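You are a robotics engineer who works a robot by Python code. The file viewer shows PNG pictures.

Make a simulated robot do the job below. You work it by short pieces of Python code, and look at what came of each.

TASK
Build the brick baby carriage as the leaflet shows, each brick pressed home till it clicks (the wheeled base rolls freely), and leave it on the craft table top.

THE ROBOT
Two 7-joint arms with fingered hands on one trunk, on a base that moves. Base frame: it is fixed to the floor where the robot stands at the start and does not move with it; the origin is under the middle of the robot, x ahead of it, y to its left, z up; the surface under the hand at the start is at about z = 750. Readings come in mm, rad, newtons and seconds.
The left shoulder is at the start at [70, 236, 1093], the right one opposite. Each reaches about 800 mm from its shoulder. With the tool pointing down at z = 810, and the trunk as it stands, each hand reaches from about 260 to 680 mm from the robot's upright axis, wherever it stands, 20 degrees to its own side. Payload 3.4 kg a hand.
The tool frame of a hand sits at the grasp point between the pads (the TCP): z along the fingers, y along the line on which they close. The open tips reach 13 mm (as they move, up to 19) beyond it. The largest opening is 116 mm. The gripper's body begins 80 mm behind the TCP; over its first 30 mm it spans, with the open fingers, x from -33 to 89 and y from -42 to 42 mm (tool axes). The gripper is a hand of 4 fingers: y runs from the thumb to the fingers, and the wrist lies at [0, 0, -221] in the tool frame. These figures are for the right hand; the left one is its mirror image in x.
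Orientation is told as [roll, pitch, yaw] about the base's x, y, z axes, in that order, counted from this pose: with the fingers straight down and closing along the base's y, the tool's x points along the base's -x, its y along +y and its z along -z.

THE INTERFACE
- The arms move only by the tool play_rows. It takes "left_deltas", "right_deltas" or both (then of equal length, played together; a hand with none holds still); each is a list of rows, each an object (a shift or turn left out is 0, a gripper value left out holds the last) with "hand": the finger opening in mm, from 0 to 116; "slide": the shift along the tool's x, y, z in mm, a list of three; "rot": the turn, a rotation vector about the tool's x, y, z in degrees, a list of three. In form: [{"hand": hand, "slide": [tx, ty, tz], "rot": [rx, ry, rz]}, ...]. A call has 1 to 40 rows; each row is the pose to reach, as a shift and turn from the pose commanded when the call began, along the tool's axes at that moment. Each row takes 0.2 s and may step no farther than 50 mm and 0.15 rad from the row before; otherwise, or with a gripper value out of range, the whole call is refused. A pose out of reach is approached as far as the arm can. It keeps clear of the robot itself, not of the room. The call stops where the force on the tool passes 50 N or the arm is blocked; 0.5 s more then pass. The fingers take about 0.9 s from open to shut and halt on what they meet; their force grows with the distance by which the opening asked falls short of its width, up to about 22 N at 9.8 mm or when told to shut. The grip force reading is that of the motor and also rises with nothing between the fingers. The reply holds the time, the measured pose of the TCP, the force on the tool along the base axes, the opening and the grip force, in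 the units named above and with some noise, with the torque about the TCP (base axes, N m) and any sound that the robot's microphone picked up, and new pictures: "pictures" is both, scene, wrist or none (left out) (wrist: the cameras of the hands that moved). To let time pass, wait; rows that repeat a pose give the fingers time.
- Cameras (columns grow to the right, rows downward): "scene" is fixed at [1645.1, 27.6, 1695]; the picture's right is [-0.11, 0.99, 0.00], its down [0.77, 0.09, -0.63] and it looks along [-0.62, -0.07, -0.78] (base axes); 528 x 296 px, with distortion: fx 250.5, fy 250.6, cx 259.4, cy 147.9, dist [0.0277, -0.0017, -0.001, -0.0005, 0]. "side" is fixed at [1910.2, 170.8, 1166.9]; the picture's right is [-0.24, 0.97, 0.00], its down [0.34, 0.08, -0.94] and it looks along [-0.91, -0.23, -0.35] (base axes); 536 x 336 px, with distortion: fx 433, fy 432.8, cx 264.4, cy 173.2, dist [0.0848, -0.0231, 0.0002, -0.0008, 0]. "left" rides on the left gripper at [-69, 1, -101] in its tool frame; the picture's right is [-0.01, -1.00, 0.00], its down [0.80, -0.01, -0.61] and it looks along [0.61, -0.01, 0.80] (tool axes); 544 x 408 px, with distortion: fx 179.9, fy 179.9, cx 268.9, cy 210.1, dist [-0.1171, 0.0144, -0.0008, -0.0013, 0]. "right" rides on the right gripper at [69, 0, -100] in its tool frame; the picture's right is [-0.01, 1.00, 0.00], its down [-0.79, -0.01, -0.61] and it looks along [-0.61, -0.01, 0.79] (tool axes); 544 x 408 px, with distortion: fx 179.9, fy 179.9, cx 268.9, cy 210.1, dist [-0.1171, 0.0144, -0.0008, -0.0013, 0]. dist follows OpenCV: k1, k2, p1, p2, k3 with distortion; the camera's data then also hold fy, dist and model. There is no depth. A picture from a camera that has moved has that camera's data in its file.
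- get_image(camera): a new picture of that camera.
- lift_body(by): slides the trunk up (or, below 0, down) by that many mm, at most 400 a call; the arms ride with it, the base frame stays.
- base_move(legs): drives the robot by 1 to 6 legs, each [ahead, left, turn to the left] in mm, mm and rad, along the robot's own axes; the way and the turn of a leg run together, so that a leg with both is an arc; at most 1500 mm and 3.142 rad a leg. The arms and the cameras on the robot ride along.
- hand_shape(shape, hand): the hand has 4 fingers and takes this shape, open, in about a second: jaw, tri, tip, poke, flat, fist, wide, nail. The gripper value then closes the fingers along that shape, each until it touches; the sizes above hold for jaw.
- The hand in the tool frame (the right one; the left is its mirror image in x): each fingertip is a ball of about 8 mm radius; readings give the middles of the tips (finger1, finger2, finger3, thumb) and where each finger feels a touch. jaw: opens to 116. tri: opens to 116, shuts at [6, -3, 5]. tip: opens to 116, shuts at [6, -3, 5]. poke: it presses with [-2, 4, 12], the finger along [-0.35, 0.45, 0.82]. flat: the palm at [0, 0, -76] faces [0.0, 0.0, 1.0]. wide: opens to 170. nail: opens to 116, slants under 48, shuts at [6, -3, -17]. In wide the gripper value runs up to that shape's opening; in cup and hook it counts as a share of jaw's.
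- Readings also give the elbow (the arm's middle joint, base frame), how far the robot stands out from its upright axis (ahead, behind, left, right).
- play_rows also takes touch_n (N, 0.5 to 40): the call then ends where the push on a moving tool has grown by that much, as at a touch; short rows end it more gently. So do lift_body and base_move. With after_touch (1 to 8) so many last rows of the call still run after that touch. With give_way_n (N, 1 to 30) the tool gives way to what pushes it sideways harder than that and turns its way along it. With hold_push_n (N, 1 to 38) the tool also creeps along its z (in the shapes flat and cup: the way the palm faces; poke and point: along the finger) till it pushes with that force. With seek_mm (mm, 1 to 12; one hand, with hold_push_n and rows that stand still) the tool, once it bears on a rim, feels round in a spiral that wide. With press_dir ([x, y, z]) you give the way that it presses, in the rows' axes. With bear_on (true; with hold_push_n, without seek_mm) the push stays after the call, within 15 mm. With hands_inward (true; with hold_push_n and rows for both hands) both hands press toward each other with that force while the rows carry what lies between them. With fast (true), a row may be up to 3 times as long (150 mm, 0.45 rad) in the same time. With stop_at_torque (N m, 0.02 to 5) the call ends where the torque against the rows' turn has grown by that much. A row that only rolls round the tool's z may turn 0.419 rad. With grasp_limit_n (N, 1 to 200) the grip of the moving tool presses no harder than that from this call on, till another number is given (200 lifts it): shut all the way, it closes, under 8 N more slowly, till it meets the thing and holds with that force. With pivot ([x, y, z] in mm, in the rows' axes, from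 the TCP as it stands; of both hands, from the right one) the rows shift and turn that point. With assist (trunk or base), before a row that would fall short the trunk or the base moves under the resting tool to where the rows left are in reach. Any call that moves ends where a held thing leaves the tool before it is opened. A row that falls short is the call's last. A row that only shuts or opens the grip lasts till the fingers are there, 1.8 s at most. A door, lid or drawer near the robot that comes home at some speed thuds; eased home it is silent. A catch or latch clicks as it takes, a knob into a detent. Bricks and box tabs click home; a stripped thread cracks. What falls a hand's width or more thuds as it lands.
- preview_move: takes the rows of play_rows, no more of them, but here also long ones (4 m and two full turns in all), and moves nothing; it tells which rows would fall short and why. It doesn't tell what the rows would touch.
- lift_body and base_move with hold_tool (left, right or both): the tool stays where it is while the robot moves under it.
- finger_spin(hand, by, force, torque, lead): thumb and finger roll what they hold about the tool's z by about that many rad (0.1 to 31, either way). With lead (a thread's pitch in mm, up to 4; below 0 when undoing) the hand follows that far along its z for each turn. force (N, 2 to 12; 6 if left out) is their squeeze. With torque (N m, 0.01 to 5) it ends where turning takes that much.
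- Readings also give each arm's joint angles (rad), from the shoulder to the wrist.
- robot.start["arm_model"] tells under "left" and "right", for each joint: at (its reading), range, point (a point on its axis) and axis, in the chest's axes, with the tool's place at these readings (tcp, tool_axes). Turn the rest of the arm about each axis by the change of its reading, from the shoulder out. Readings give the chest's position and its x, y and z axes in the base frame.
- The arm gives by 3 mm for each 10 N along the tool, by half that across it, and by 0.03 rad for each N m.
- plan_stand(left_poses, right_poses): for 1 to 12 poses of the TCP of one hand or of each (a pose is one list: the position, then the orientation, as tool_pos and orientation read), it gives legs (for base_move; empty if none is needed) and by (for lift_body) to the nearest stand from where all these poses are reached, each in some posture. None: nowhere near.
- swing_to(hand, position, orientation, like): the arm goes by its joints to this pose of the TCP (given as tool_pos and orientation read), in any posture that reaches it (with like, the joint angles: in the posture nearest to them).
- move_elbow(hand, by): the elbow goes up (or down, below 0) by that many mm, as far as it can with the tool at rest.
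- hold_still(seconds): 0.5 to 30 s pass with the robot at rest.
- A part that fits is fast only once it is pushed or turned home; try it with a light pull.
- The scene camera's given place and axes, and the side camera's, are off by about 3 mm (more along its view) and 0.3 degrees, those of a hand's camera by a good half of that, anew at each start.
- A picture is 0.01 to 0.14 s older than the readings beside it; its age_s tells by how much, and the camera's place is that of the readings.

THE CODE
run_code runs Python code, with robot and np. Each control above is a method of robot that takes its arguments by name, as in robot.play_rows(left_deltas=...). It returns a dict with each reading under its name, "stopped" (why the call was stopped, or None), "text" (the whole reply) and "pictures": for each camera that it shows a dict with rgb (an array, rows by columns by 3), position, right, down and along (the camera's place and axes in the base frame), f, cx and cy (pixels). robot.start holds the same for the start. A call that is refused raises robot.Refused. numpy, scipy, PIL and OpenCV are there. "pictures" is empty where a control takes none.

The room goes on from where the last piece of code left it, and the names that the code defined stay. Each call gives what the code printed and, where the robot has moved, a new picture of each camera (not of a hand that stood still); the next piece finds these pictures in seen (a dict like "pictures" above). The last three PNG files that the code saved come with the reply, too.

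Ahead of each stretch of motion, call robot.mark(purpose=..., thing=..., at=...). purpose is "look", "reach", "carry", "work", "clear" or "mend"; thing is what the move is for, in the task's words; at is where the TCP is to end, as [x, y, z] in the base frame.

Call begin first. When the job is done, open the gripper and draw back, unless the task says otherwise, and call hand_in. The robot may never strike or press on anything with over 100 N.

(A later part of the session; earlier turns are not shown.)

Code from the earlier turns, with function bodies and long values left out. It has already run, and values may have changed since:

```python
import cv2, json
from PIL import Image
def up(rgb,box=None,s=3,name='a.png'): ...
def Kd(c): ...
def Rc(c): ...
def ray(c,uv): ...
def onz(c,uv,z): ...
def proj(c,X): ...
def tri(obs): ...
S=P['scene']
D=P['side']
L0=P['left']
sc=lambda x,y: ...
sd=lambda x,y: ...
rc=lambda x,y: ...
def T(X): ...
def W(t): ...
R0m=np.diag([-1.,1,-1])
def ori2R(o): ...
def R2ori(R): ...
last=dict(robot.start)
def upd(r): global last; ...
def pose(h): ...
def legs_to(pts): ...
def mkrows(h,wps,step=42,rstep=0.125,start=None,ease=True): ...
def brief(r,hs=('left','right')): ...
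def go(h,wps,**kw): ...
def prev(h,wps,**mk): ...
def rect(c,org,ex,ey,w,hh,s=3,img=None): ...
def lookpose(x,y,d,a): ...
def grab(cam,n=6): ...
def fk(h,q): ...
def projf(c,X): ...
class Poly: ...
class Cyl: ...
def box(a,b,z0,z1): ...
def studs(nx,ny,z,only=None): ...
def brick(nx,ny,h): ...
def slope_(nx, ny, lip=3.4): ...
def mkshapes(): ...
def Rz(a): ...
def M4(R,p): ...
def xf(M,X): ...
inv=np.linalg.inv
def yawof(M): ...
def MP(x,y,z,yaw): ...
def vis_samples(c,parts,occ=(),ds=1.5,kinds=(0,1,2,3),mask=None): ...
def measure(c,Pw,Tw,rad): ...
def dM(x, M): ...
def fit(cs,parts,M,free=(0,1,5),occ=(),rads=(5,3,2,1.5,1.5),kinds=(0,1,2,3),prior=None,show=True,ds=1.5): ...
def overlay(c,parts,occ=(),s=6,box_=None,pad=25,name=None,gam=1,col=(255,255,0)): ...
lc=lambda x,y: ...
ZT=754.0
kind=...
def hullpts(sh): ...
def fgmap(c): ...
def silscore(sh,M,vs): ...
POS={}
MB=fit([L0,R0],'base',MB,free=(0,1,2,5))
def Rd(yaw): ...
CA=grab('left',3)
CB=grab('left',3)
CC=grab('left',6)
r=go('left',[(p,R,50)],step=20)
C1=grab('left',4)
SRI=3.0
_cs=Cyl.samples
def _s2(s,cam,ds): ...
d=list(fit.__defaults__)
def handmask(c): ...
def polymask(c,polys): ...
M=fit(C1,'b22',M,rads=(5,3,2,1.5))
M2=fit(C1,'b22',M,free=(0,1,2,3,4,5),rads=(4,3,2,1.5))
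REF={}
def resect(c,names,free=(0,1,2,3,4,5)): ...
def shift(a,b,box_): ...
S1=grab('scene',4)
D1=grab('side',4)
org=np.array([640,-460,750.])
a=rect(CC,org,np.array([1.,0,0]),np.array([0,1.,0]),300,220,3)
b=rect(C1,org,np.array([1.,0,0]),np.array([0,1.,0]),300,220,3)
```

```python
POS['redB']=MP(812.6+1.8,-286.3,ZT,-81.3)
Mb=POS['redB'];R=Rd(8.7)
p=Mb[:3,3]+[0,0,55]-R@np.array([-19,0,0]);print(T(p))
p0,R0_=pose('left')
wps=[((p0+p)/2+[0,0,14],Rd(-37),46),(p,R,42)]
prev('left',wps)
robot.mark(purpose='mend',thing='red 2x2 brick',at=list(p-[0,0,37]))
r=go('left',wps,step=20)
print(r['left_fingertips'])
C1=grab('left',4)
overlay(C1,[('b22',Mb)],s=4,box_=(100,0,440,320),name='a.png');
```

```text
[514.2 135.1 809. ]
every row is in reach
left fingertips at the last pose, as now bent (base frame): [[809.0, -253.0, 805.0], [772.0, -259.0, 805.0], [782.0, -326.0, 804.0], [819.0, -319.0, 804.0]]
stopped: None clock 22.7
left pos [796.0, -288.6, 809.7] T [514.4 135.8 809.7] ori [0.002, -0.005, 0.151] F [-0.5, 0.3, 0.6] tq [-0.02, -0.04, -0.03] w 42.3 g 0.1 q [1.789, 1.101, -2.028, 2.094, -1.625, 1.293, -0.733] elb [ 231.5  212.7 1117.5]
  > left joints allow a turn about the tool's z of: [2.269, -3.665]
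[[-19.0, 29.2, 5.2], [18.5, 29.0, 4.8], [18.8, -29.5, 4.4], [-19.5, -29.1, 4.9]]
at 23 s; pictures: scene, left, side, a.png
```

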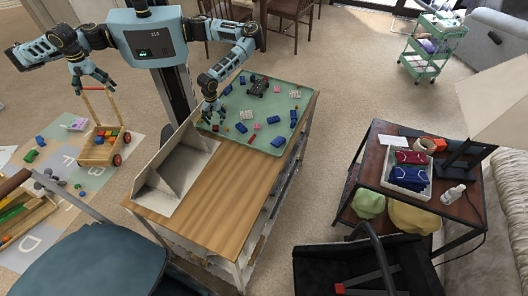

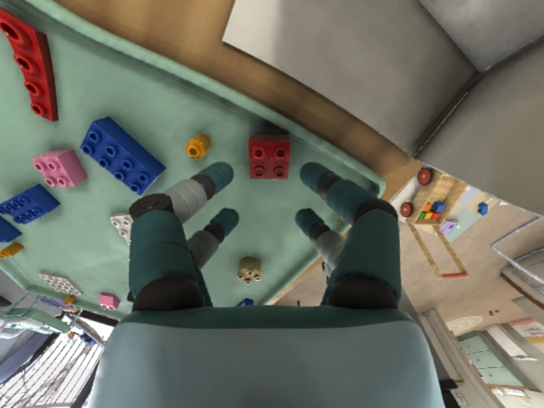

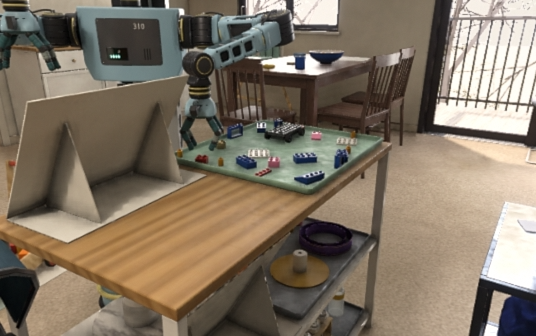

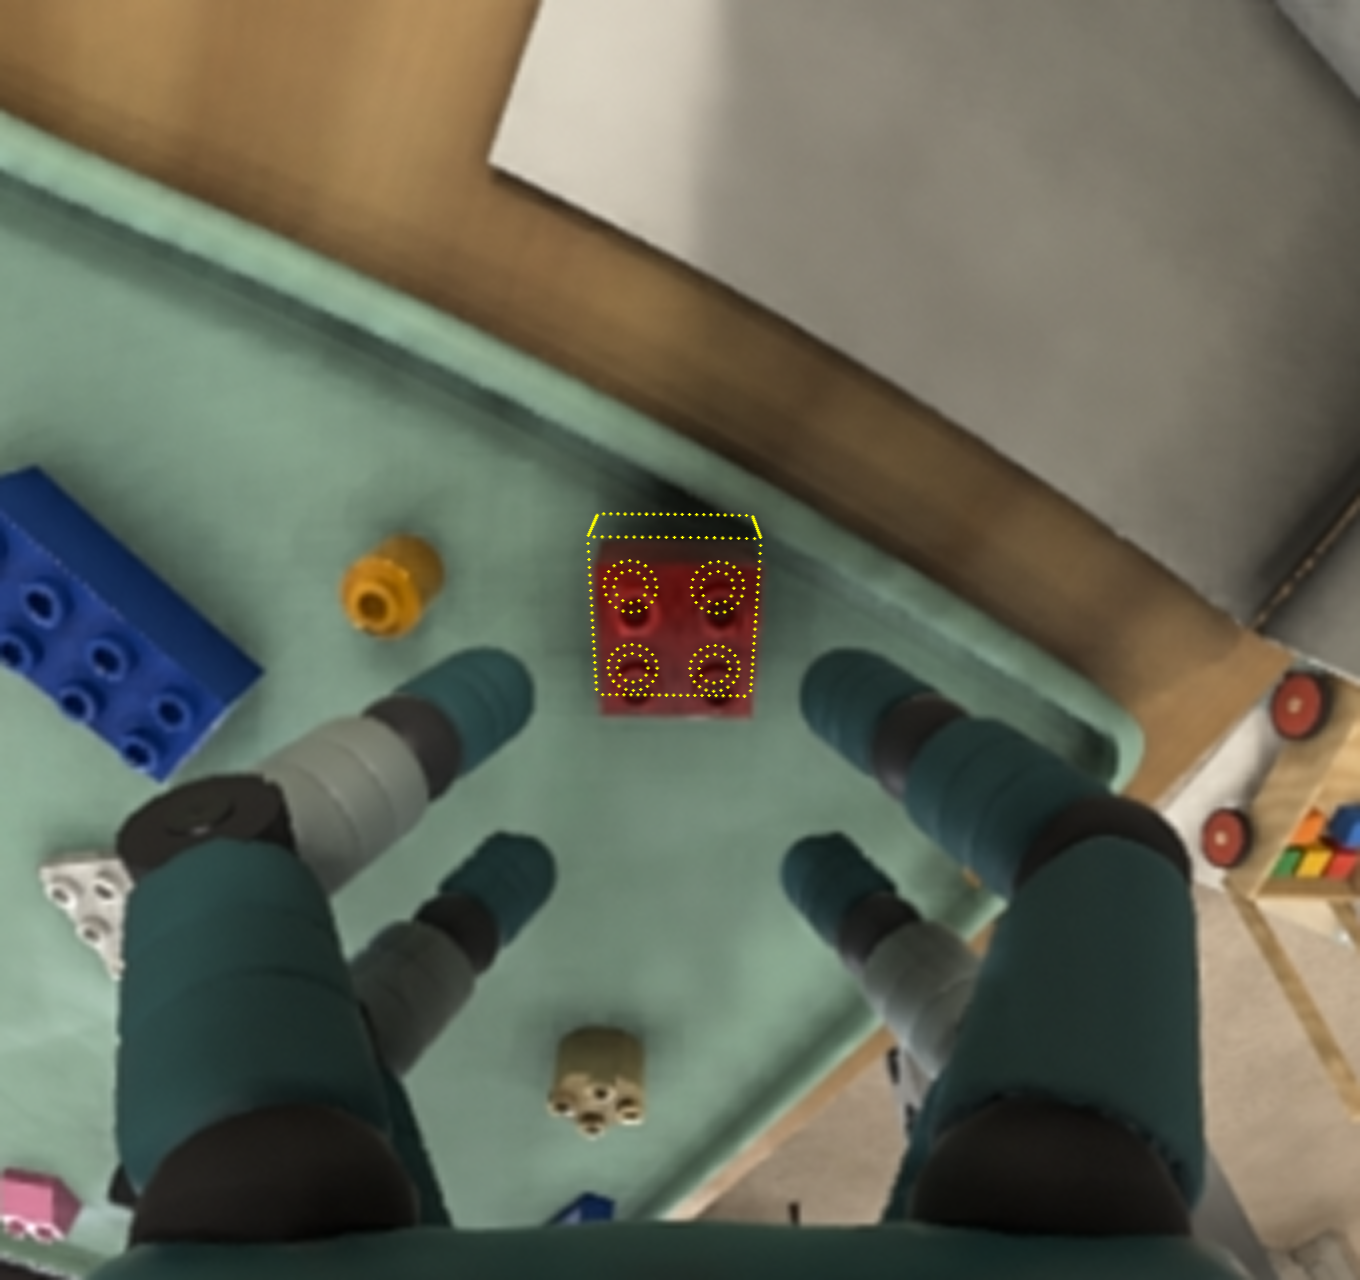

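```python
def TM(h='left'):
    p,R=pose(h);return M4(R,p)
def camM(c): return M4(Rc(c),c['position'])
CT0=M4(Rc(dict(right=[-0.0088,-1,-0.0006],down=[0.7929,-0.0067,-0.6093],along=[0.6093,-0.0058,0.7929])),[-69,1,-101])
for c,rr in[(L0,robot.start),(C1,last)]:
    X=inv(M4(ori2R(rr['left_orientation']),rr['left_tool_pos']))@camM(c);print(np.round(X[:3,3],2).tolist(),np.round(X[:3,:3].T,4).tolist())
def sph(c,ctr,rad=8,n=60):
    d=ctr-c['position'];D_=np.linalg.norm(d);d/=D_;a=np.cross(d,c['right']);a/=np.linalg.norm(a);b=np.cross(d,a);t=np.arange(n)*2*np.pi/n
    u=np.outer(np.cos(t),a)+np.outer(np.sin(t),b)
    return ctr-d*rad*rad/D_+u*rad*np.sqrt(1-(rad/D_)**2),np.cross(u,d)
def drawpts(c,X,box_,s=10,im=None,col=(255,255,0)):
    x0,y0,x1,y1=box_
    if im is None: im=np.clip(cv2.resize(c['rgb'][y0:y1,x0:x1].astype(np.float32),None,fx=s,fy=s,interpolation=cv2.INTER_CUBIC),0,255).astype(np.uint8).copy()
    for p in projf(c,X): cv2.circle(im,(int(round(((p[0]-x0+.5)*s-.5)*8)),int(round(((p[1]-y0+.5)*s-.5)*8))),10,col,-1,cv2.LINE_AA,3)
    return im
X=np.vstack([sph(C1,xf(TM(),[sx*19,sy*29.15,5]))[0] for sx in(-1,1) for sy in(-1,1)])
Image.fromarray(drawpts(C1,X,(190,120,350,250))).save('a.png')
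M=POS['redB'].copy();M[0,3]-=4.5
Mr=fit(C1,'b22',M,rads=(4,3,2,1.5));fit(C1,'b22',Mr,free=(0,1,2,5),rads=(2,1.5,1.5))
for n in['blueB','pink','tan']:
    M=POS[n].copy();M[0,3]-=5;print(n,POS[n][:3,3]);M=fit(C1,kind[n],M,rads=(5,3,2,1.5));fit(C1,kind[n],M,free=(0,1,2,5),rads=(2,1.5,1.5))
```

```text
[-66.9, -0.17, -100.53] [[-0.0078, -1.0, 0.0004], [0.7941, -0.0065, -0.6077], [0.6077, -0.0044, 0.7941]]
[-68.17, -1.1, -99.76] [[-0.0095, -1.0, 0.0023], [0.7948, -0.009, -0.6068], [0.6068, -0.0039, 0.7948]]
fit d [-0.37, -1.39, 0.0, 0.0, 0.0, -0.11] pos [809.53, -287.69, 754.0] yaw -81.41 tilt [0.0, 0.0] n 135 inl 0.94 sd [0.06, 0.05, 0.27]
fit d [-0.33, -0.03, -0.94, 0.0, 0.0, 0.05] pos [809.2, -287.73, 753.06] yaw -81.36 tilt [0.0, 0.0] n 135 inl 0.95 sd [0.13, 0.06, 0.34, 0.26]
blueB [ 792.  -162.6  754. ]
fit d [0.64, 0.26, 0.0, 0.0, 0.0, 0.83] pos [787.62, -162.36, 754.0] yaw 47.44 tilt [0.0, 0.0] n 157 inl 0.63 sd [0.08, 0.09, 0.22]
fit d [-0.38, 0.53, -0.73, 0.0, 0.0, -0.11] pos [787.25, -161.83, 753.27] yaw 47.33 tilt [0.0, 0.0] n 156 inl 0.64 sd [0.2, 0.27, 0.35, 0.22]
pink [777.8 -80.2 754. ]
fit d [-0.27, 0.18, 0.0, 0.0, 0.0, -1.0] pos [772.57, -80.06, 754.0] yaw 98.98 tilt [0.0, 0.0] n 163 inl 0.85 sd [0.07, 0.1, 0.28]
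fit d [0.02, -0.04, 0.03, 0.0, 0.0, 0.0] pos [772.59, -80.1, 754.03] yaw 98.98 tilt [0.0, 0.0] n 163 inl 0.85 sd [0.26, 0.59, 0.45, 0.29]
tan [ 653.1 -286.1  754.4]
fit d [2.08, -0.17, 0.0, 0.0, 0.0, 16.82] pos [650.19, -286.28, 754.37] yaw 49.07 tilt [0.0, 0.0] n 113 inl 0.76 sd [0.17, 0.12, 1.78]
fit d [-5.47, -0.15, -4.1, 0.0, 0.0, -4.31] pos [644.72, -286.43, 750.27] yaw 44.76 tilt [0.0, 0.0] n 111 inl 0.83 sd [1.16, 0.12, 0.83, 1.76]
at 23 s; pictures: a.png
```

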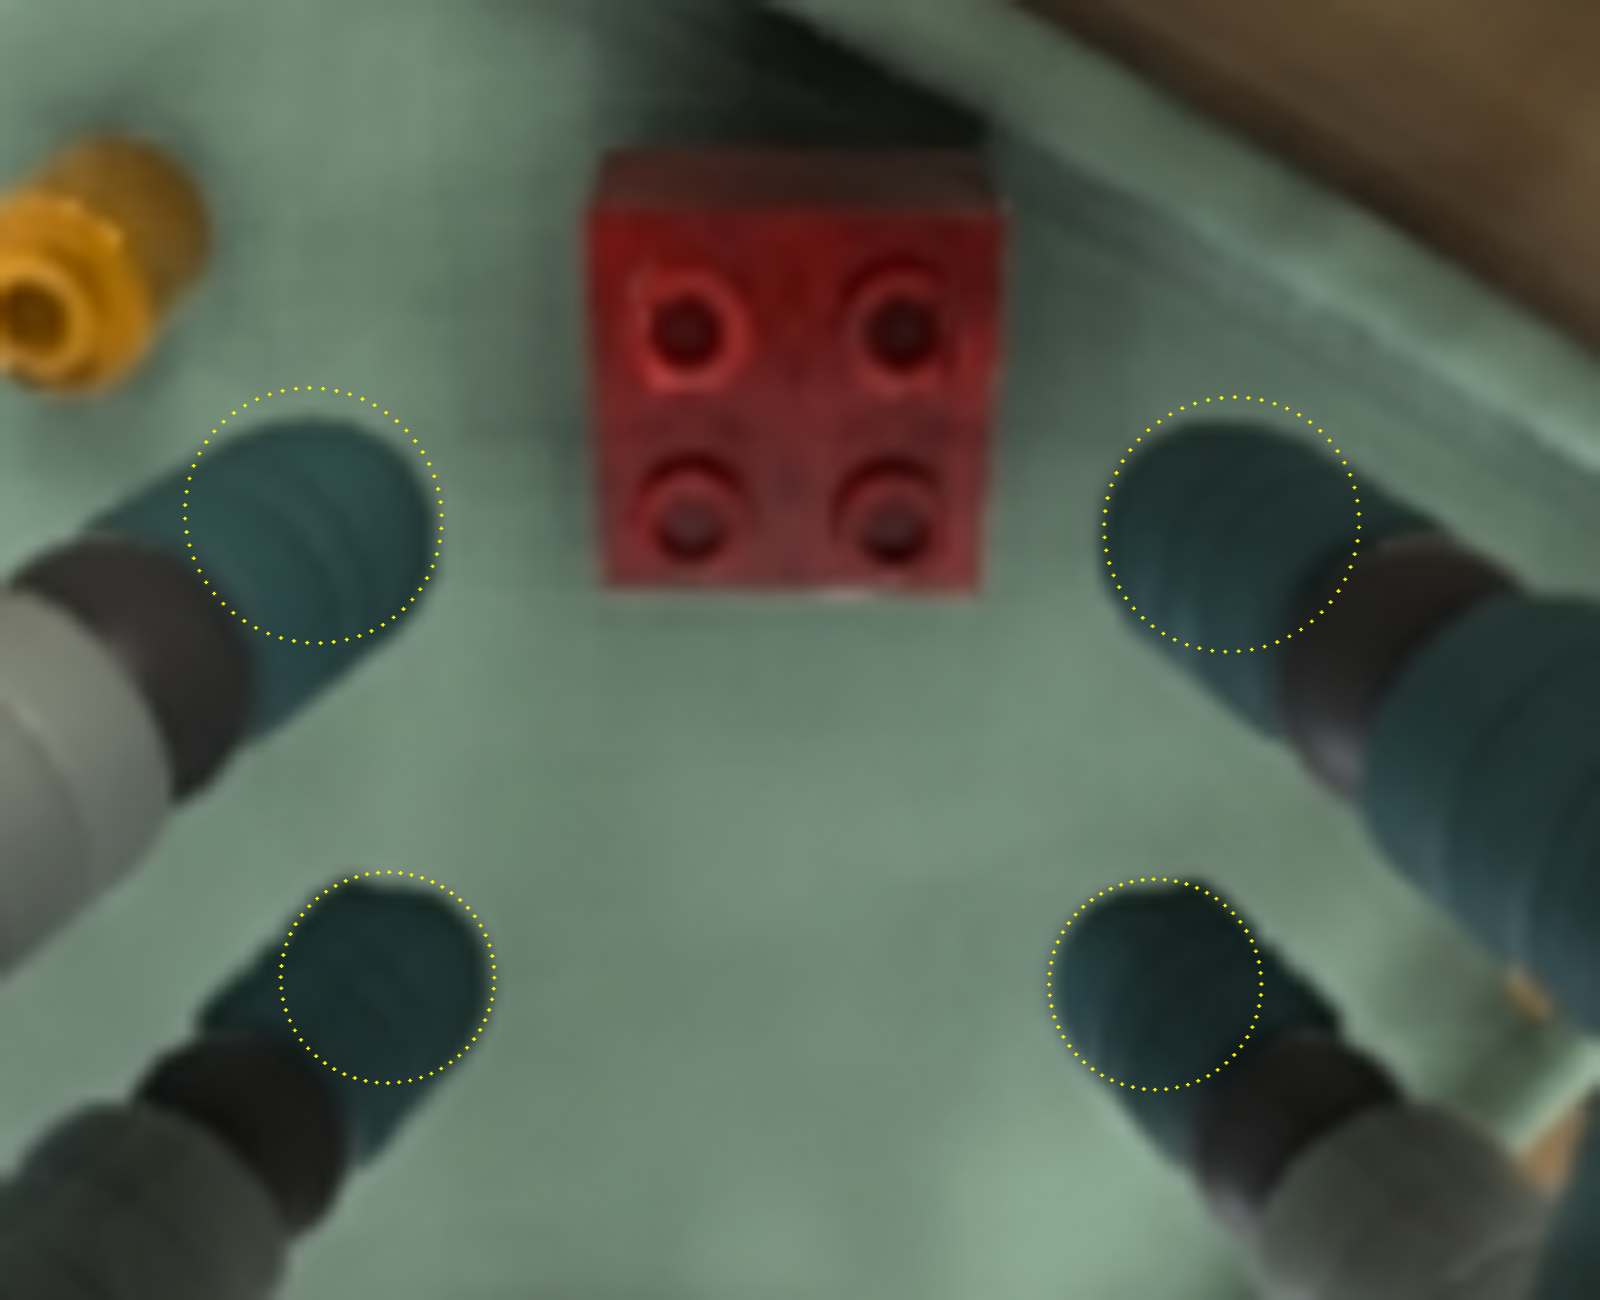

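```python
for i in range(4):
    r=upd(robot.hold_still(seconds=0.5));c=grab('left',2);X=inv(TM())@camM(c)
    M=fit(c,'b22',Mr,rads=(2,1.5,1.5),show=False)
    print(r['left_tool_pos'],r['left_orientation'],'cam',np.round(c['position'],2).tolist(),np.round(c['along'],4).tolist(),'inTool',np.round(X[:3,3],2).tolist(),'brick',np.round(M[:3,3],2).tolist(),'px',np.round(projf(c,M[:3,3]),2).tolist(),r['left_joint angles'])
print(np.round(C1['position'],2).tolist(),np.round(projf(C1,Mr[:3,3]),2).tolist())
```

```text
[794.8, -287.1, 809.0] [0.002, -0.003, 0.151] cam [862.0, -278.4, 909.2] [-0.5977, -0.0933, -0.7963] inTool [-68.04, -1.31, -100.0] brick [808.29, -286.7, 754.0] px [269.08, 152.58] [1.787, 1.101, -2.03, 2.093, -1.625, 1.292, -0.733]
[795.0, -288.9, 809.2] [0.002, -0.003, 0.151] cam [862.9, -279.7, 910.3] [-0.5965, -0.0933, -0.7971] inTool [-68.81, -0.92, -100.9] brick [809.13, -287.31, 754.0] px [268.23, 152.37] [1.787, 1.1, -2.028, 2.094, -1.625, 1.293, -0.731]
[795.0, -288.9, 809.2] [0.002, -0.003, 0.151] cam [862.9, -279.7, 910.2] [-0.5965, -0.0934, -0.7971] inTool [-68.81, -0.92, -100.8] brick [809.15, -287.33, 754.0] px [268.24, 152.39] [1.787, 1.1, -2.028, 2.094, -1.625, 1.293, -0.731]
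[795.0, -288.8, 809.2] [0.002, -0.003, 0.151] cam [862.9, -279.7, 910.3] [-0.5965, -0.0934, -0.7971] inTool [-68.8, -1.02, -100.9] brick [809.1, -287.33, 754.0] px [268.24, 152.4] [1.787, 1.1, -2.028, 2.094, -1.625, 1.293, -0.731]
[863.1, -279.7, 909.8] [268.87, 152.63]
at 25 s; pictures: scene, side
```

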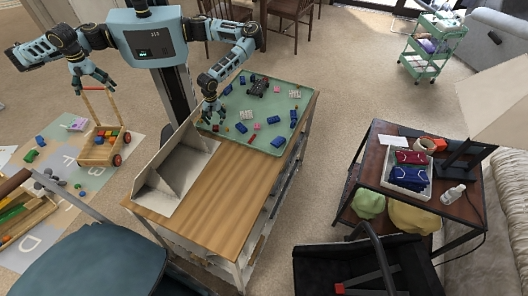

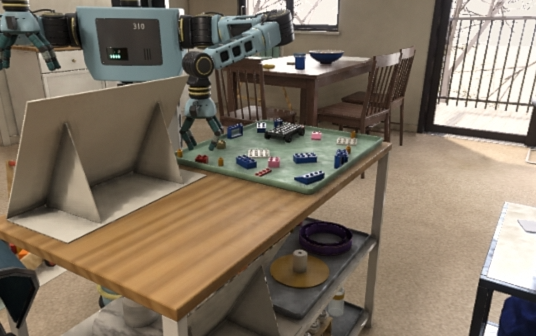

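```python
CT=M4(Rc(dict(right=[-0.0085,-1,0.001],down=[0.7942,-0.0075,-0.6076],along=[0.6075,-0.0045,0.7943])),[-69.5,-1.6,-100.6])
VIEWS=[]
def setcam(c,Mt,ct=None):
    Mc=Mt@(CT if ct is None else ct)
    c['position']=Mc[:3,3].copy();c['right'],c['down'],c['along']=Mc[:3,0].copy(),Mc[:3,1].copy(),Mc[:3,2].copy();c['R']=Mc[:3,:3].copy();c['TM']=Mt.copy();return c
def fingermask(c,tips):
    # rough mask of the hand in the left camera's picture
    m=np.zeros((408,544),np.uint8);m[300:]=1;c0=setcam(dict(c),np.eye(4))
    for t in tips:
        t=np.array(t,float);sy=np.sign(t[1]) if abs(t[1])>1 else 1;w=abs(t[1])
        ch=[(t,9.5),(np.array([t[0],sy*(w*.88+11),-13]),10.5),(np.array([t[0],sy*(w*.56+28.5),-38]),13),(np.array([t[0],sy*26,-72]),15)]
        for (a,ra),(b,rb) in zip(ch,ch[1:]):
            uv=np.vstack([projf(c0,sph(c0,a,ra,24)[0]),projf(c0,sph(c0,b,rb,24)[0])])
            cv2.fillConvexPoly(m,cv2.convexHull(np.round(uv).astype(np.int32)),1)
    return m>0
def look(n=4):
    c=grab('left',n);c['rep']=camM(c);setcam(c,TM());c['tips']=last['left_fingertips'];c['mask']=fingermask(c,c['tips']);VIEWS.append(c);return c
C1=look()
Mb=fit(C1,'b22',MP(809,-287,ZT,8.6),rads=(4,3,2,1.5))
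im=C1['rgb'].copy();im[C1['mask']]=im[C1['mask']]*.6+[80,0,0];up(im.astype(np.uint8),None,2,'a.png')
R=Rd(yawof(Mb));p=Mb[:3,3]+[0,0,19.5]-R@np.array([-19,0,0])
robot.mark(purpose='reach',thing='red 2x2 brick',at=list(p))
r=go('left',[(p+[0,0,20],R),(p,R)],step=14)
C2=look();M2=fit(C2,'b22',Mb,rads=(4,3,2,1.5));print('in tool',xf(inv(TM()),M2[:3,3]))
overlay(C2,[('b22',M2)],s=7,box_=(180,60,360,260),name='b.png');
```

```text
fit d [0.72, -0.83, 0.0, 0.0, 0.0, 0.03] pos [809.72, -287.83, 754.0] yaw 8.63 tilt [0.0, 0.0] n 130 inl 0.98 sd [0.06, 0.05, 0.26]
stopped: None clock 26.0
left pos [791.2, -290.2, 773.0] T [510.3 132.8 773. ] ori [0.003, -0.002, 0.148] F [0.0, 0.2, 0.4] tq [0.0, 0.0, 0.01] w 42.3 g 0.1 q [1.77, 1.072, -2.117, 2.079, -1.676, 1.203, -0.709] elb [ 235.2  207.  1108.3]
  > left joints allow a turn about the tool's z of: [2.269, -3.665]
fit d [0.62, -0.96, 0.0, 0.0, 0.0, -0.26] pos [810.35, -288.79, 754.0] yaw 8.37 tilt [0.0, 0.0] n 113 inl 0.89 sd [0.06, 0.05, 0.24]
in tool [-19.1  -1.5  19. ]
at 26 s; pictures: scene, left, side, a.png, b.png
```

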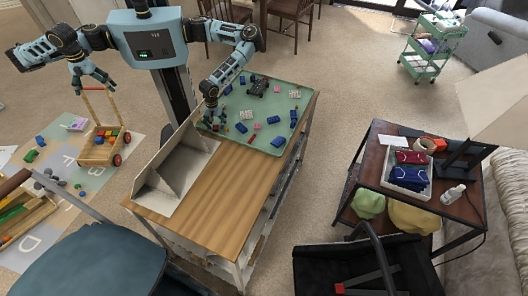

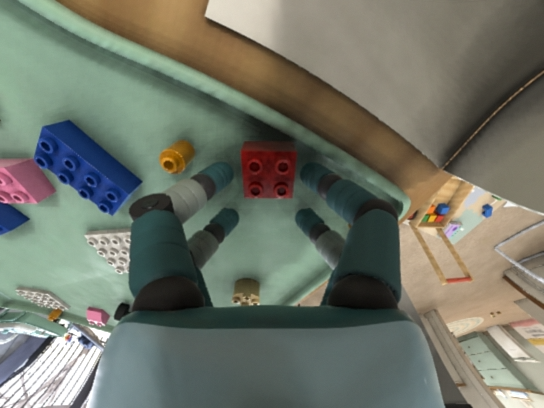

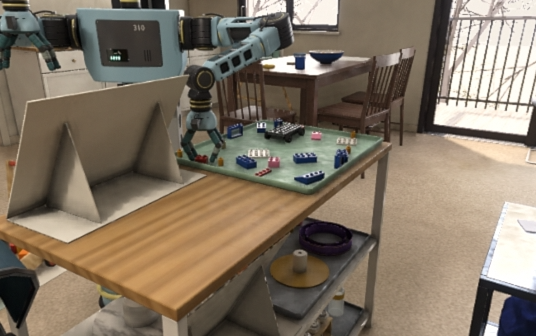

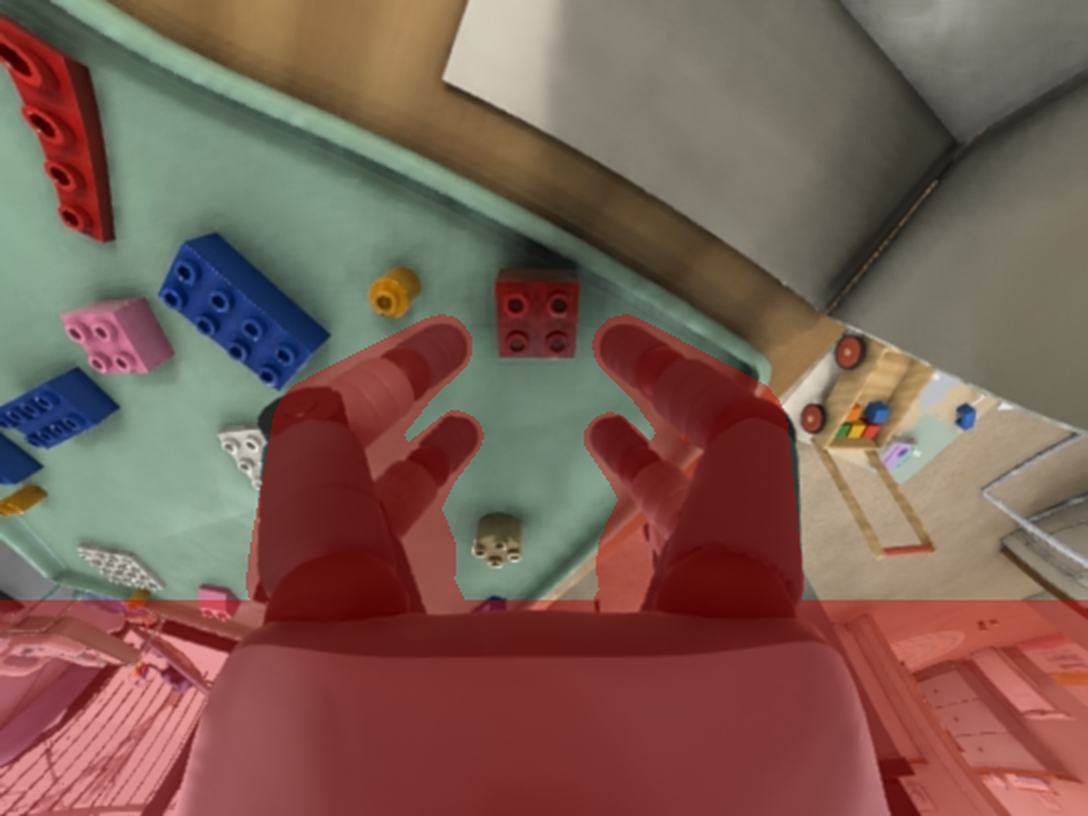

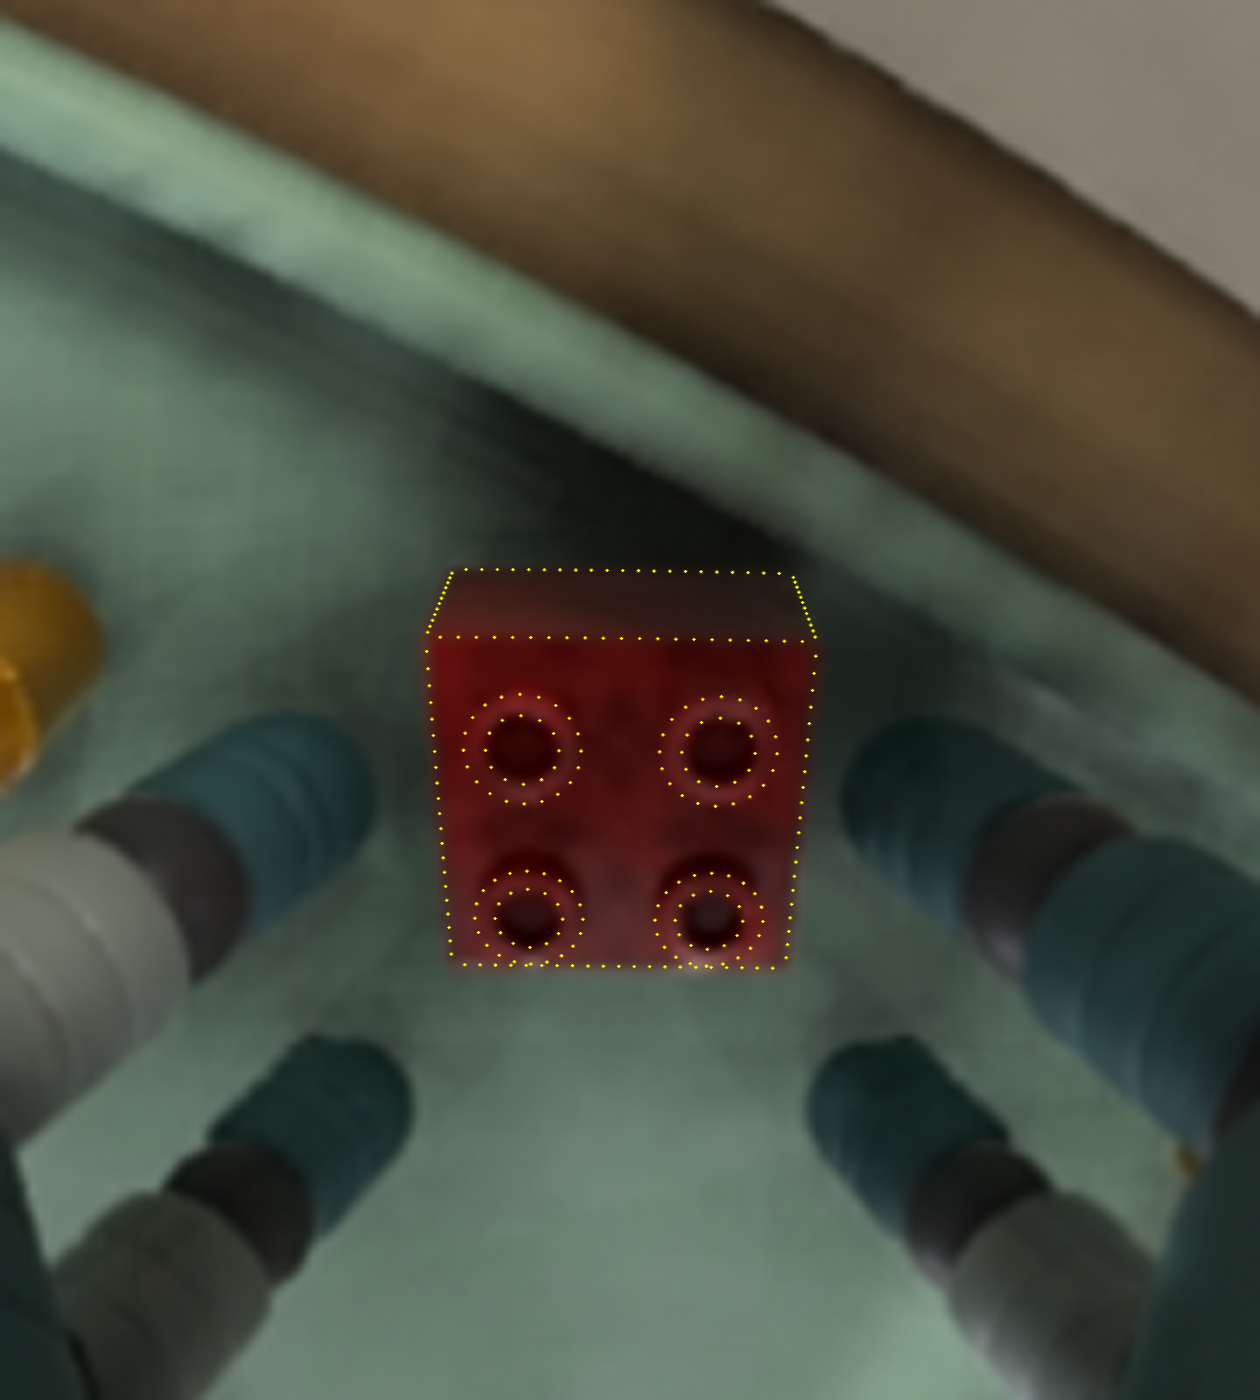

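```python
def grip(w,h='left',n=1,**kw):
    r=upd(robot.play_rows(**{h+'_deltas':[{'hand':float(w)}]*n},**kw));brief(r,(h,));print(r[h+'_fingertips']);return r
r=grip(18)
print(r['text'])
C2=look();M2=fit(C2,'b22',M2,free=(0,1,2,3,4,5),rads=(4,3,2,1.5));print('in tool',xf(inv(TM()),M2[:3,3]))
overlay(C2,[('b22',M2)],s=6,box_=(180,100,360,260),name='b.png');
```

```text
stopped: None clock 27.2
left pos [791.4, -290.3, 773.3] T [510.5 132.7 773.3] ori [0.003, 0.0, 0.148] F [-0.7, 1.0, 2.3] tq [0.03, -0.05, -0.01] w 20.4 g 11.1 q [1.77, 1.072, -2.115, 2.077, -1.676, 1.203, -0.71] elb [ 235.2  207.  1108.3]
  > left_mean force: [0.03, -0.03, 0.85]
  > left_touch: [[-18.7, 15.5, 3.6], -, -, [-18.1, -15.1, 3.3]]
  > right_mean force: [0.01, -0.07, -0.12]
  > left joints allow a turn about the tool's z of: [2.269, -3.665]
[[-19.5, 17.7, 4.1], [19.9, 5.2, -0.2], [19.4, -5.6, 0.0], [-18.5, -17.5, 3.7]]
clock: 27.2
left_tool_pos: [791.4, -290.3, 773.3]
left_orientation: [0.003, 0.0, 0.148]
left_force: [-0.7, 1.0, 2.3]
left_mean force: [0.03, -0.03, 0.85]
left_wrist_torque: [0.03, -0.05, -0.01]
left_gripper_width: 20.4
left_grasp_force: 11.1
left_shape: tri
left_fingertips: [[-19.5, 17.7, 4.1], [19.9, 5.2, -0.2], [19.4, -5.6, 0.0], [-18.5, -17.5, 3.7]]
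left_touch: [[-18.7, 15.5, 3.6], -, -, [-18.1, -15.1, 3.3]]
left_joint angles: [1.77, 1.072, -2.115, 2.077, -1.676, 1.203, -0.71]
left_elbow: [553.3, -133.3, 1108.3]
right_tool_pos: [871.9, -744.1, 1019.1]
right_orientation: [0.0, 0.002, 0.29]
right_force: [-0.7, 0.0, 0.0]
right_mean force: [0.01, -0.07, -0.12]
right_wrist_torque: [-0.01, 0.02, 0.0]
right_gripper_width: 115.8
right_grasp_force: 0.0
right_shape: jaw
right_fingertips: [[18.9, 65.8, 4.6], [-18.6, 66.7, 5.3], [-18.7, -66.8, 6.2], [19.4, -65.5, 4.9]]
right_joint angles: [1.539, 1.042, -1.002, 2.192, -1.246, 2.012, 2.789]
right_elbow: [823.8, -1013.5, 1103.5]
left joints allow a turn about the tool's z of: [2.269, -3.665]
trunk travel left (down, up): [-600.0, 340.0]
robot x, y, heading: [476.7, -639.6, 0.289]
stands out: [498.0, 263.0, 537.0, 532.0]
chest position: [477.8, -638.1, 1092.0]
chest axes: [[0.9583, 0.2858, -0.0022], [-0.2858, 0.9583, 0.0], [0.0021, 0.0006, 1.0]]
fit d [-0.03, 1.45, 0.33, 0.6, -0.27, 0.13] pos [810.31, -287.35, 754.33] yaw 8.50 tilt [-0.27, -0.6] n 76 inl 0.93 sd [0.2, 0.18, 0.29, 0.58, 0.4, 0.34]
in tool [-19.1   0.1  19. ]
at 27 s; pictures: scene, left, side, b.png
```

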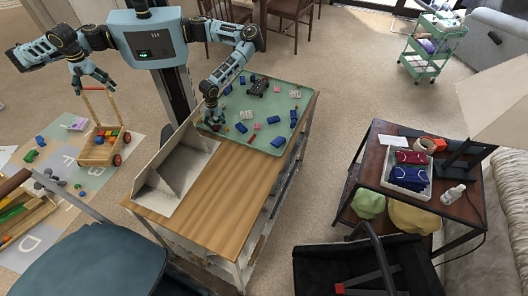

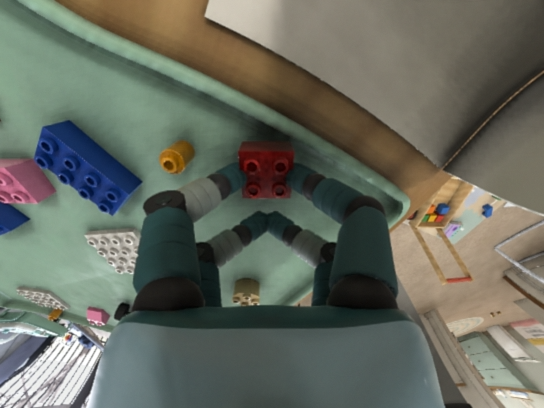

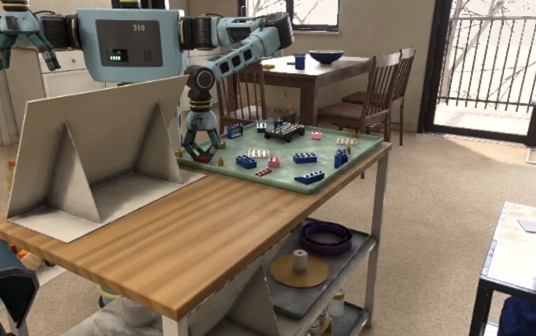

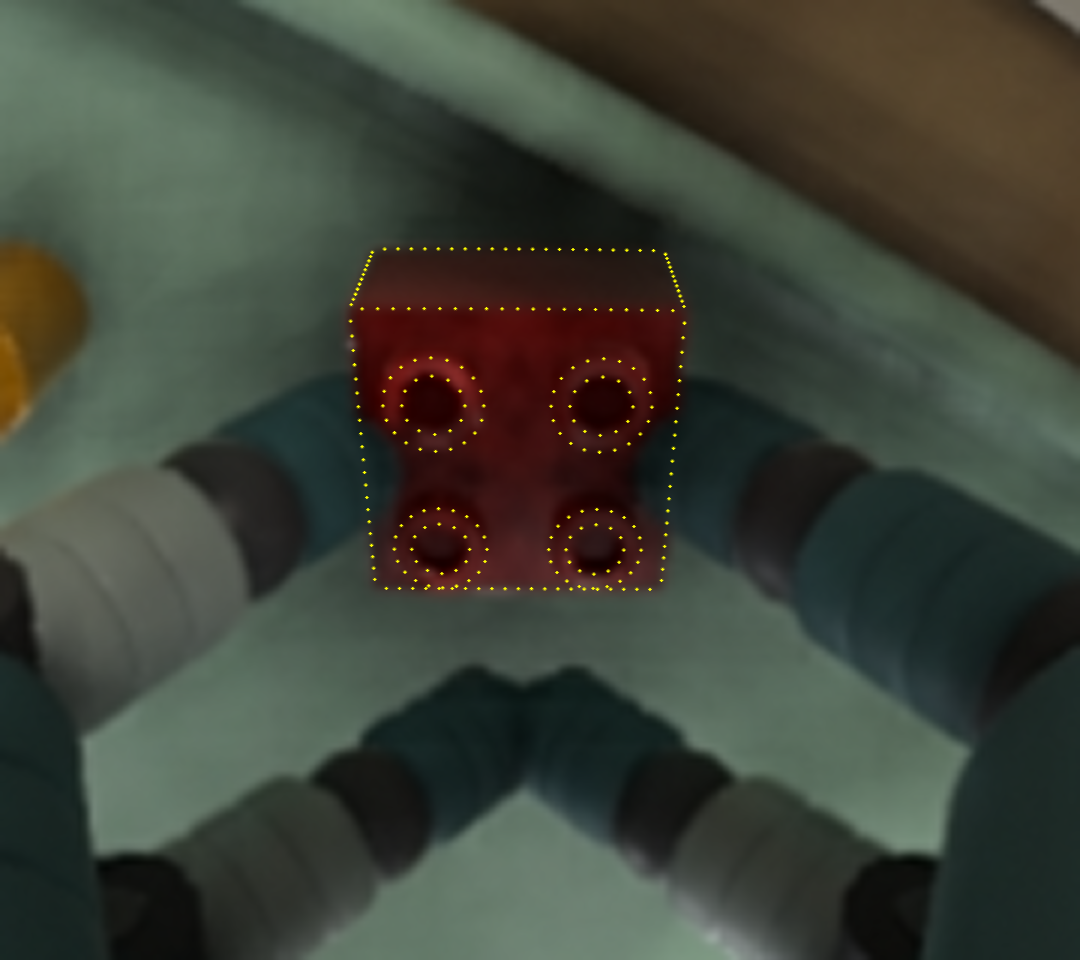

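```python
HM=inv(TM())@M2   # held piece in tool
HM=M4(R0m.T,[-19.1,0.1,19.0])
def target_tool(Mt,HM): X=Mt@inv(HM);return X[:3,3],X[:3,:3]
Mt=MB@MP(32,0,0,0)
p,R=target_tool(Mt,HM);p0,R0_=pose('left')
wps=[(p0+[0,0,30],R0_),(W([440,190,835]),Rd(2)),(W([300,235,845]),Rd(-10)),(p+[0,0,35],R)]
prev('left',wps)
robot.mark(purpose='carry',thing='red 2x2 brick',at=list(p))
r=go('left',wps)
C1=look()
Mh=fit(C1,'b22',TM()@HM,free=(0,1,2,3,4,5),rads=(4,3,2,1.5));print('in tool',xf(inv(TM()),Mh[:3,3]))
M_=fit(C1,'base',MB,occ=[('b22',Mh)],rads=(6,4,3,2,1.5))
M_=fit(C1,'base',M_,occ=[('b22',Mh)],free=(0,1,2,5),rads=(2,1.5,1.5))
overlay(C1,[('b22',Mh),('base',M_)],s=7,name='b.png',gam=.7);
```

```text
every row is in reach
left fingertips at the last pose, as now bent (base frame): [[514.0, -107.0, 834.0], [474.0, -108.0, 838.0], [471.0, -118.0, 838.0], [504.0, -140.0, 835.0]]
stopped: None clock 30.8
left pos [490.6, -118.4, 838.1] T [171.  201.5 838.1] ori [0.001, -0.001, -0.292] F [0.0, -0.5, 1.2] tq [0.01, -0.01, -0.01] w 19.5 g 2.3 q [1.707, 2.517, -1.747, 2.354, -1.717, 1.58, -2.304] elb [ -29.5  -30.1 1061.4]
  > left_touch: [[-18.9, 17.0, 5.2], -, -, [-19.1, -14.3, 5.4]]
  > left joints allow a turn about the tool's z of: [0.698, -5.236]
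fit d [0.95, 0.45, 0.06, 0.21, -0.36, -0.02] pos [509.9, -123.34, 819.18] yaw -16.75 tilt [-0.43, -0.25] n 123 inl 0.93 sd [0.12, 0.14, 0.22, 0.46, 0.28, 0.27]
in tool [-19.9   0.8  18.9]
fit d [-1.73, -1.39, 0.0, 0.0, 0.0, -0.0] pos [477.43, -113.82, 783.73] yaw -16.83 tilt [0.0, 0.0] n 230 inl 0.48 sd [0.06, 0.09, 0.1]
fit d [0.76, 0.26, 3.63, 0.0, 0.0, 0.22] pos [478.19, -113.56, 787.36] yaw -16.61 tilt [0.0, 0.0] n 241 inl 0.65 sd [0.06, 0.07, 0.19, 0.08]
at 31 s; pictures: scene, left, side, b.png
```

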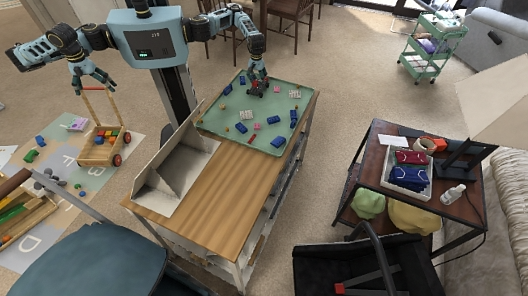

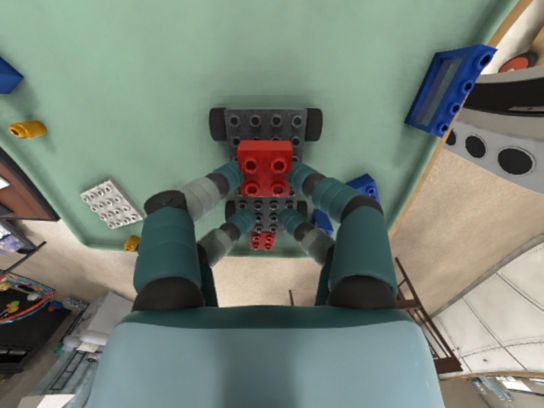

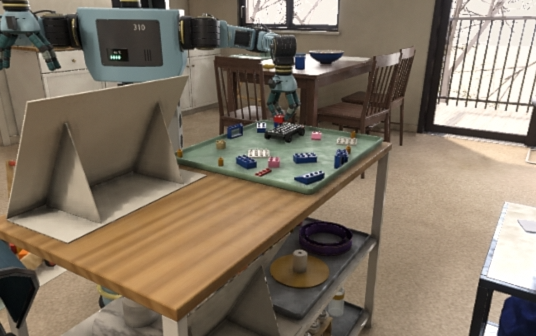

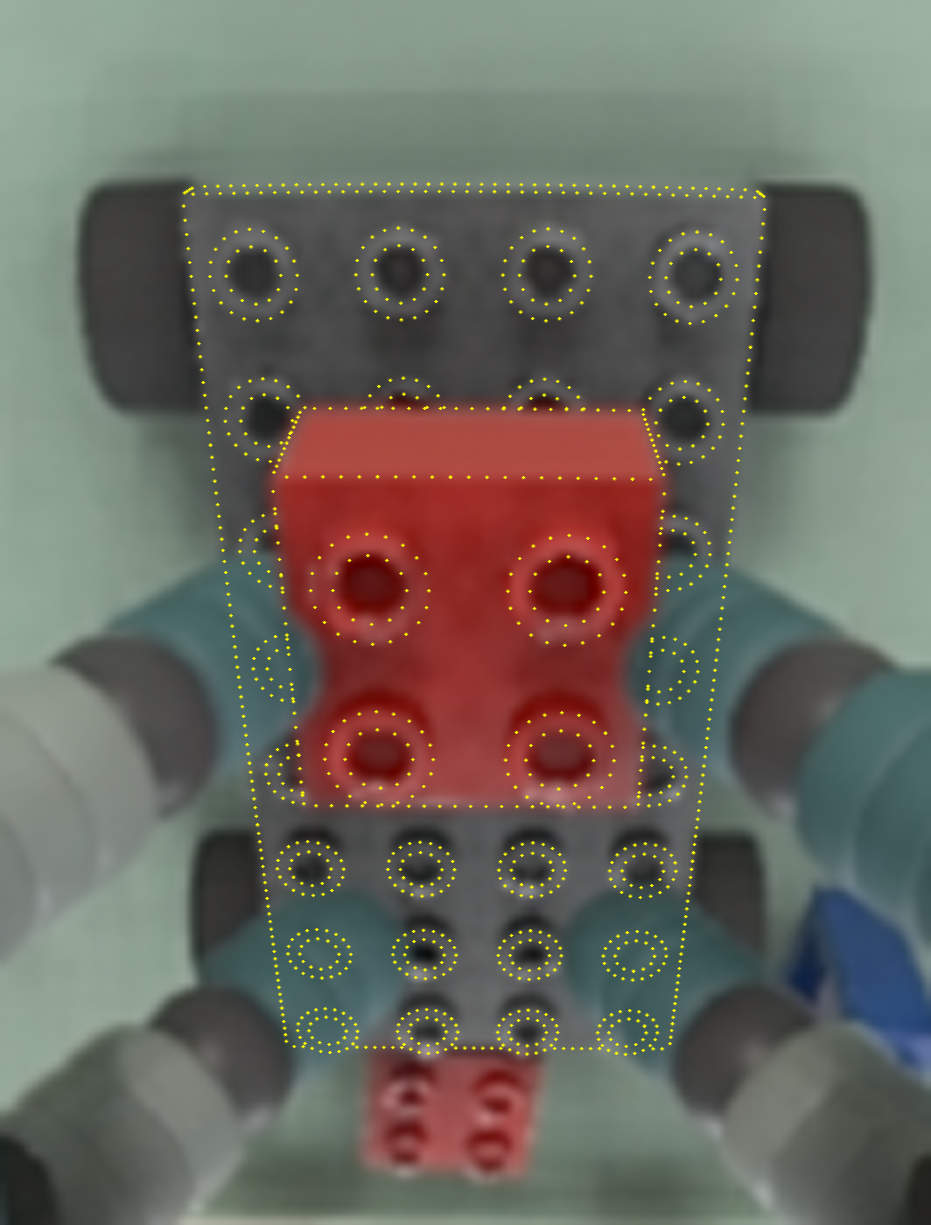

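```python
print(last['left_fingertips'])
L0c=setcam(dict(L0),M4(ori2R(robot.start['left_orientation']),robot.start['left_tool_pos']))
M1=fit(L0c,'base',M_,free=(0,1,2,5),rads=(3,2,1.5,1.5))
for kd in[(4,),(0,1),(0,1,4)]:
    M2=fit(C1,'base',M_,occ=[('b22',Mh)],free=(0,1,2,5),rads=(2,1.5,1.5),kinds=kd)
M3=fit([L0c,C1],'base',M_,occ=[('b22',Mh)],free=(0,1,2,5),rads=(2,1.5,1.5))
fit(C1,'w4',POS['win4'],free=(0,1,2,5),rads=(5,3,2,1.5));fit(C1,'b22',POS['redA'],free=(0,1,2,5),rads=(5,3,2,1.5));fit(C1,'p44',POS['whiteA'],free=(0,1,2,5),rads=(5,3,2,1.5))
overlay(L0c,[('base',M1)],s=9,name='b.png',gam=.7);
```

```text
[[-18.8, 20.4, 4.9], [18.9, 16.0, 3.4], [18.7, -15.9, 4.1], [-19.1, -18.3, 4.9]]
fit d [0.69, -8.16, -11.34, 0.0, 0.0, 0.02] pos [478.88, -121.72, 776.03] yaw -16.59 tilt [0.0, 0.0] n 493 inl 0.50 sd [0.08, 0.27, 0.38, 0.1]
fit d [0.16, 0.08, -0.59, 0.0, 0.0, -0.26] pos [478.34, -113.48, 786.77] yaw -16.87 tilt [0.0, 0.0] n 87 inl 0.58 sd [0.15, 0.11, 0.32, 0.12]
fit d [-0.02, 0.01, 0.28, 0.0, 0.0, 0.03] pos [478.16, -113.55, 787.64] yaw -16.58 tilt [0.0, 0.0] n 156 inl 0.72 sd [0.06, 0.08, 0.24, 0.1]
fit d [0.01, -0.0, 0.11, 0.0, 0.0, 0.0] pos [478.19, -113.56, 787.48] yaw -16.61 tilt [0.0, 0.0] n 241 inl 0.65 sd [0.06, 0.07, 0.19, 0.08]
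fit d [0.35, -0.12, 1.88, 0.0, 0.0, 0.05] pos [478.54, -113.68, 789.25] yaw -16.56 tilt [0.0, 0.0] n 602 inl 0.49 sd [0.05, 0.05, 0.11, 0.06]
fit d [0.75, -2.6, 1.41, 0.0, 0.0, 0.18] pos [516.26, -283.52, 754.39] yaw -25.88 tilt [0.0, 0.0] n 187 inl 0.89 sd [0.05, 0.18, 0.2, 0.17]
fit d [3.89, -2.21, 4.96, 0.0, 0.0, -0.69] pos [395.12, -82.71, 758.96] yaw -20.33 tilt [0.0, 0.0] n 106 inl 0.62 sd [1.14, 0.36, 1.18, 0.59]
fit d [0.64, -3.27, 2.85, 0.0, 0.0, -0.28] pos [492.11, 99.27, 756.85] yaw 1.69 tilt [0.0, 0.0] n 334 inl 0.74 sd [0.12, 0.45, 0.35, 0.16]
at 31 s; pictures: b.png
```

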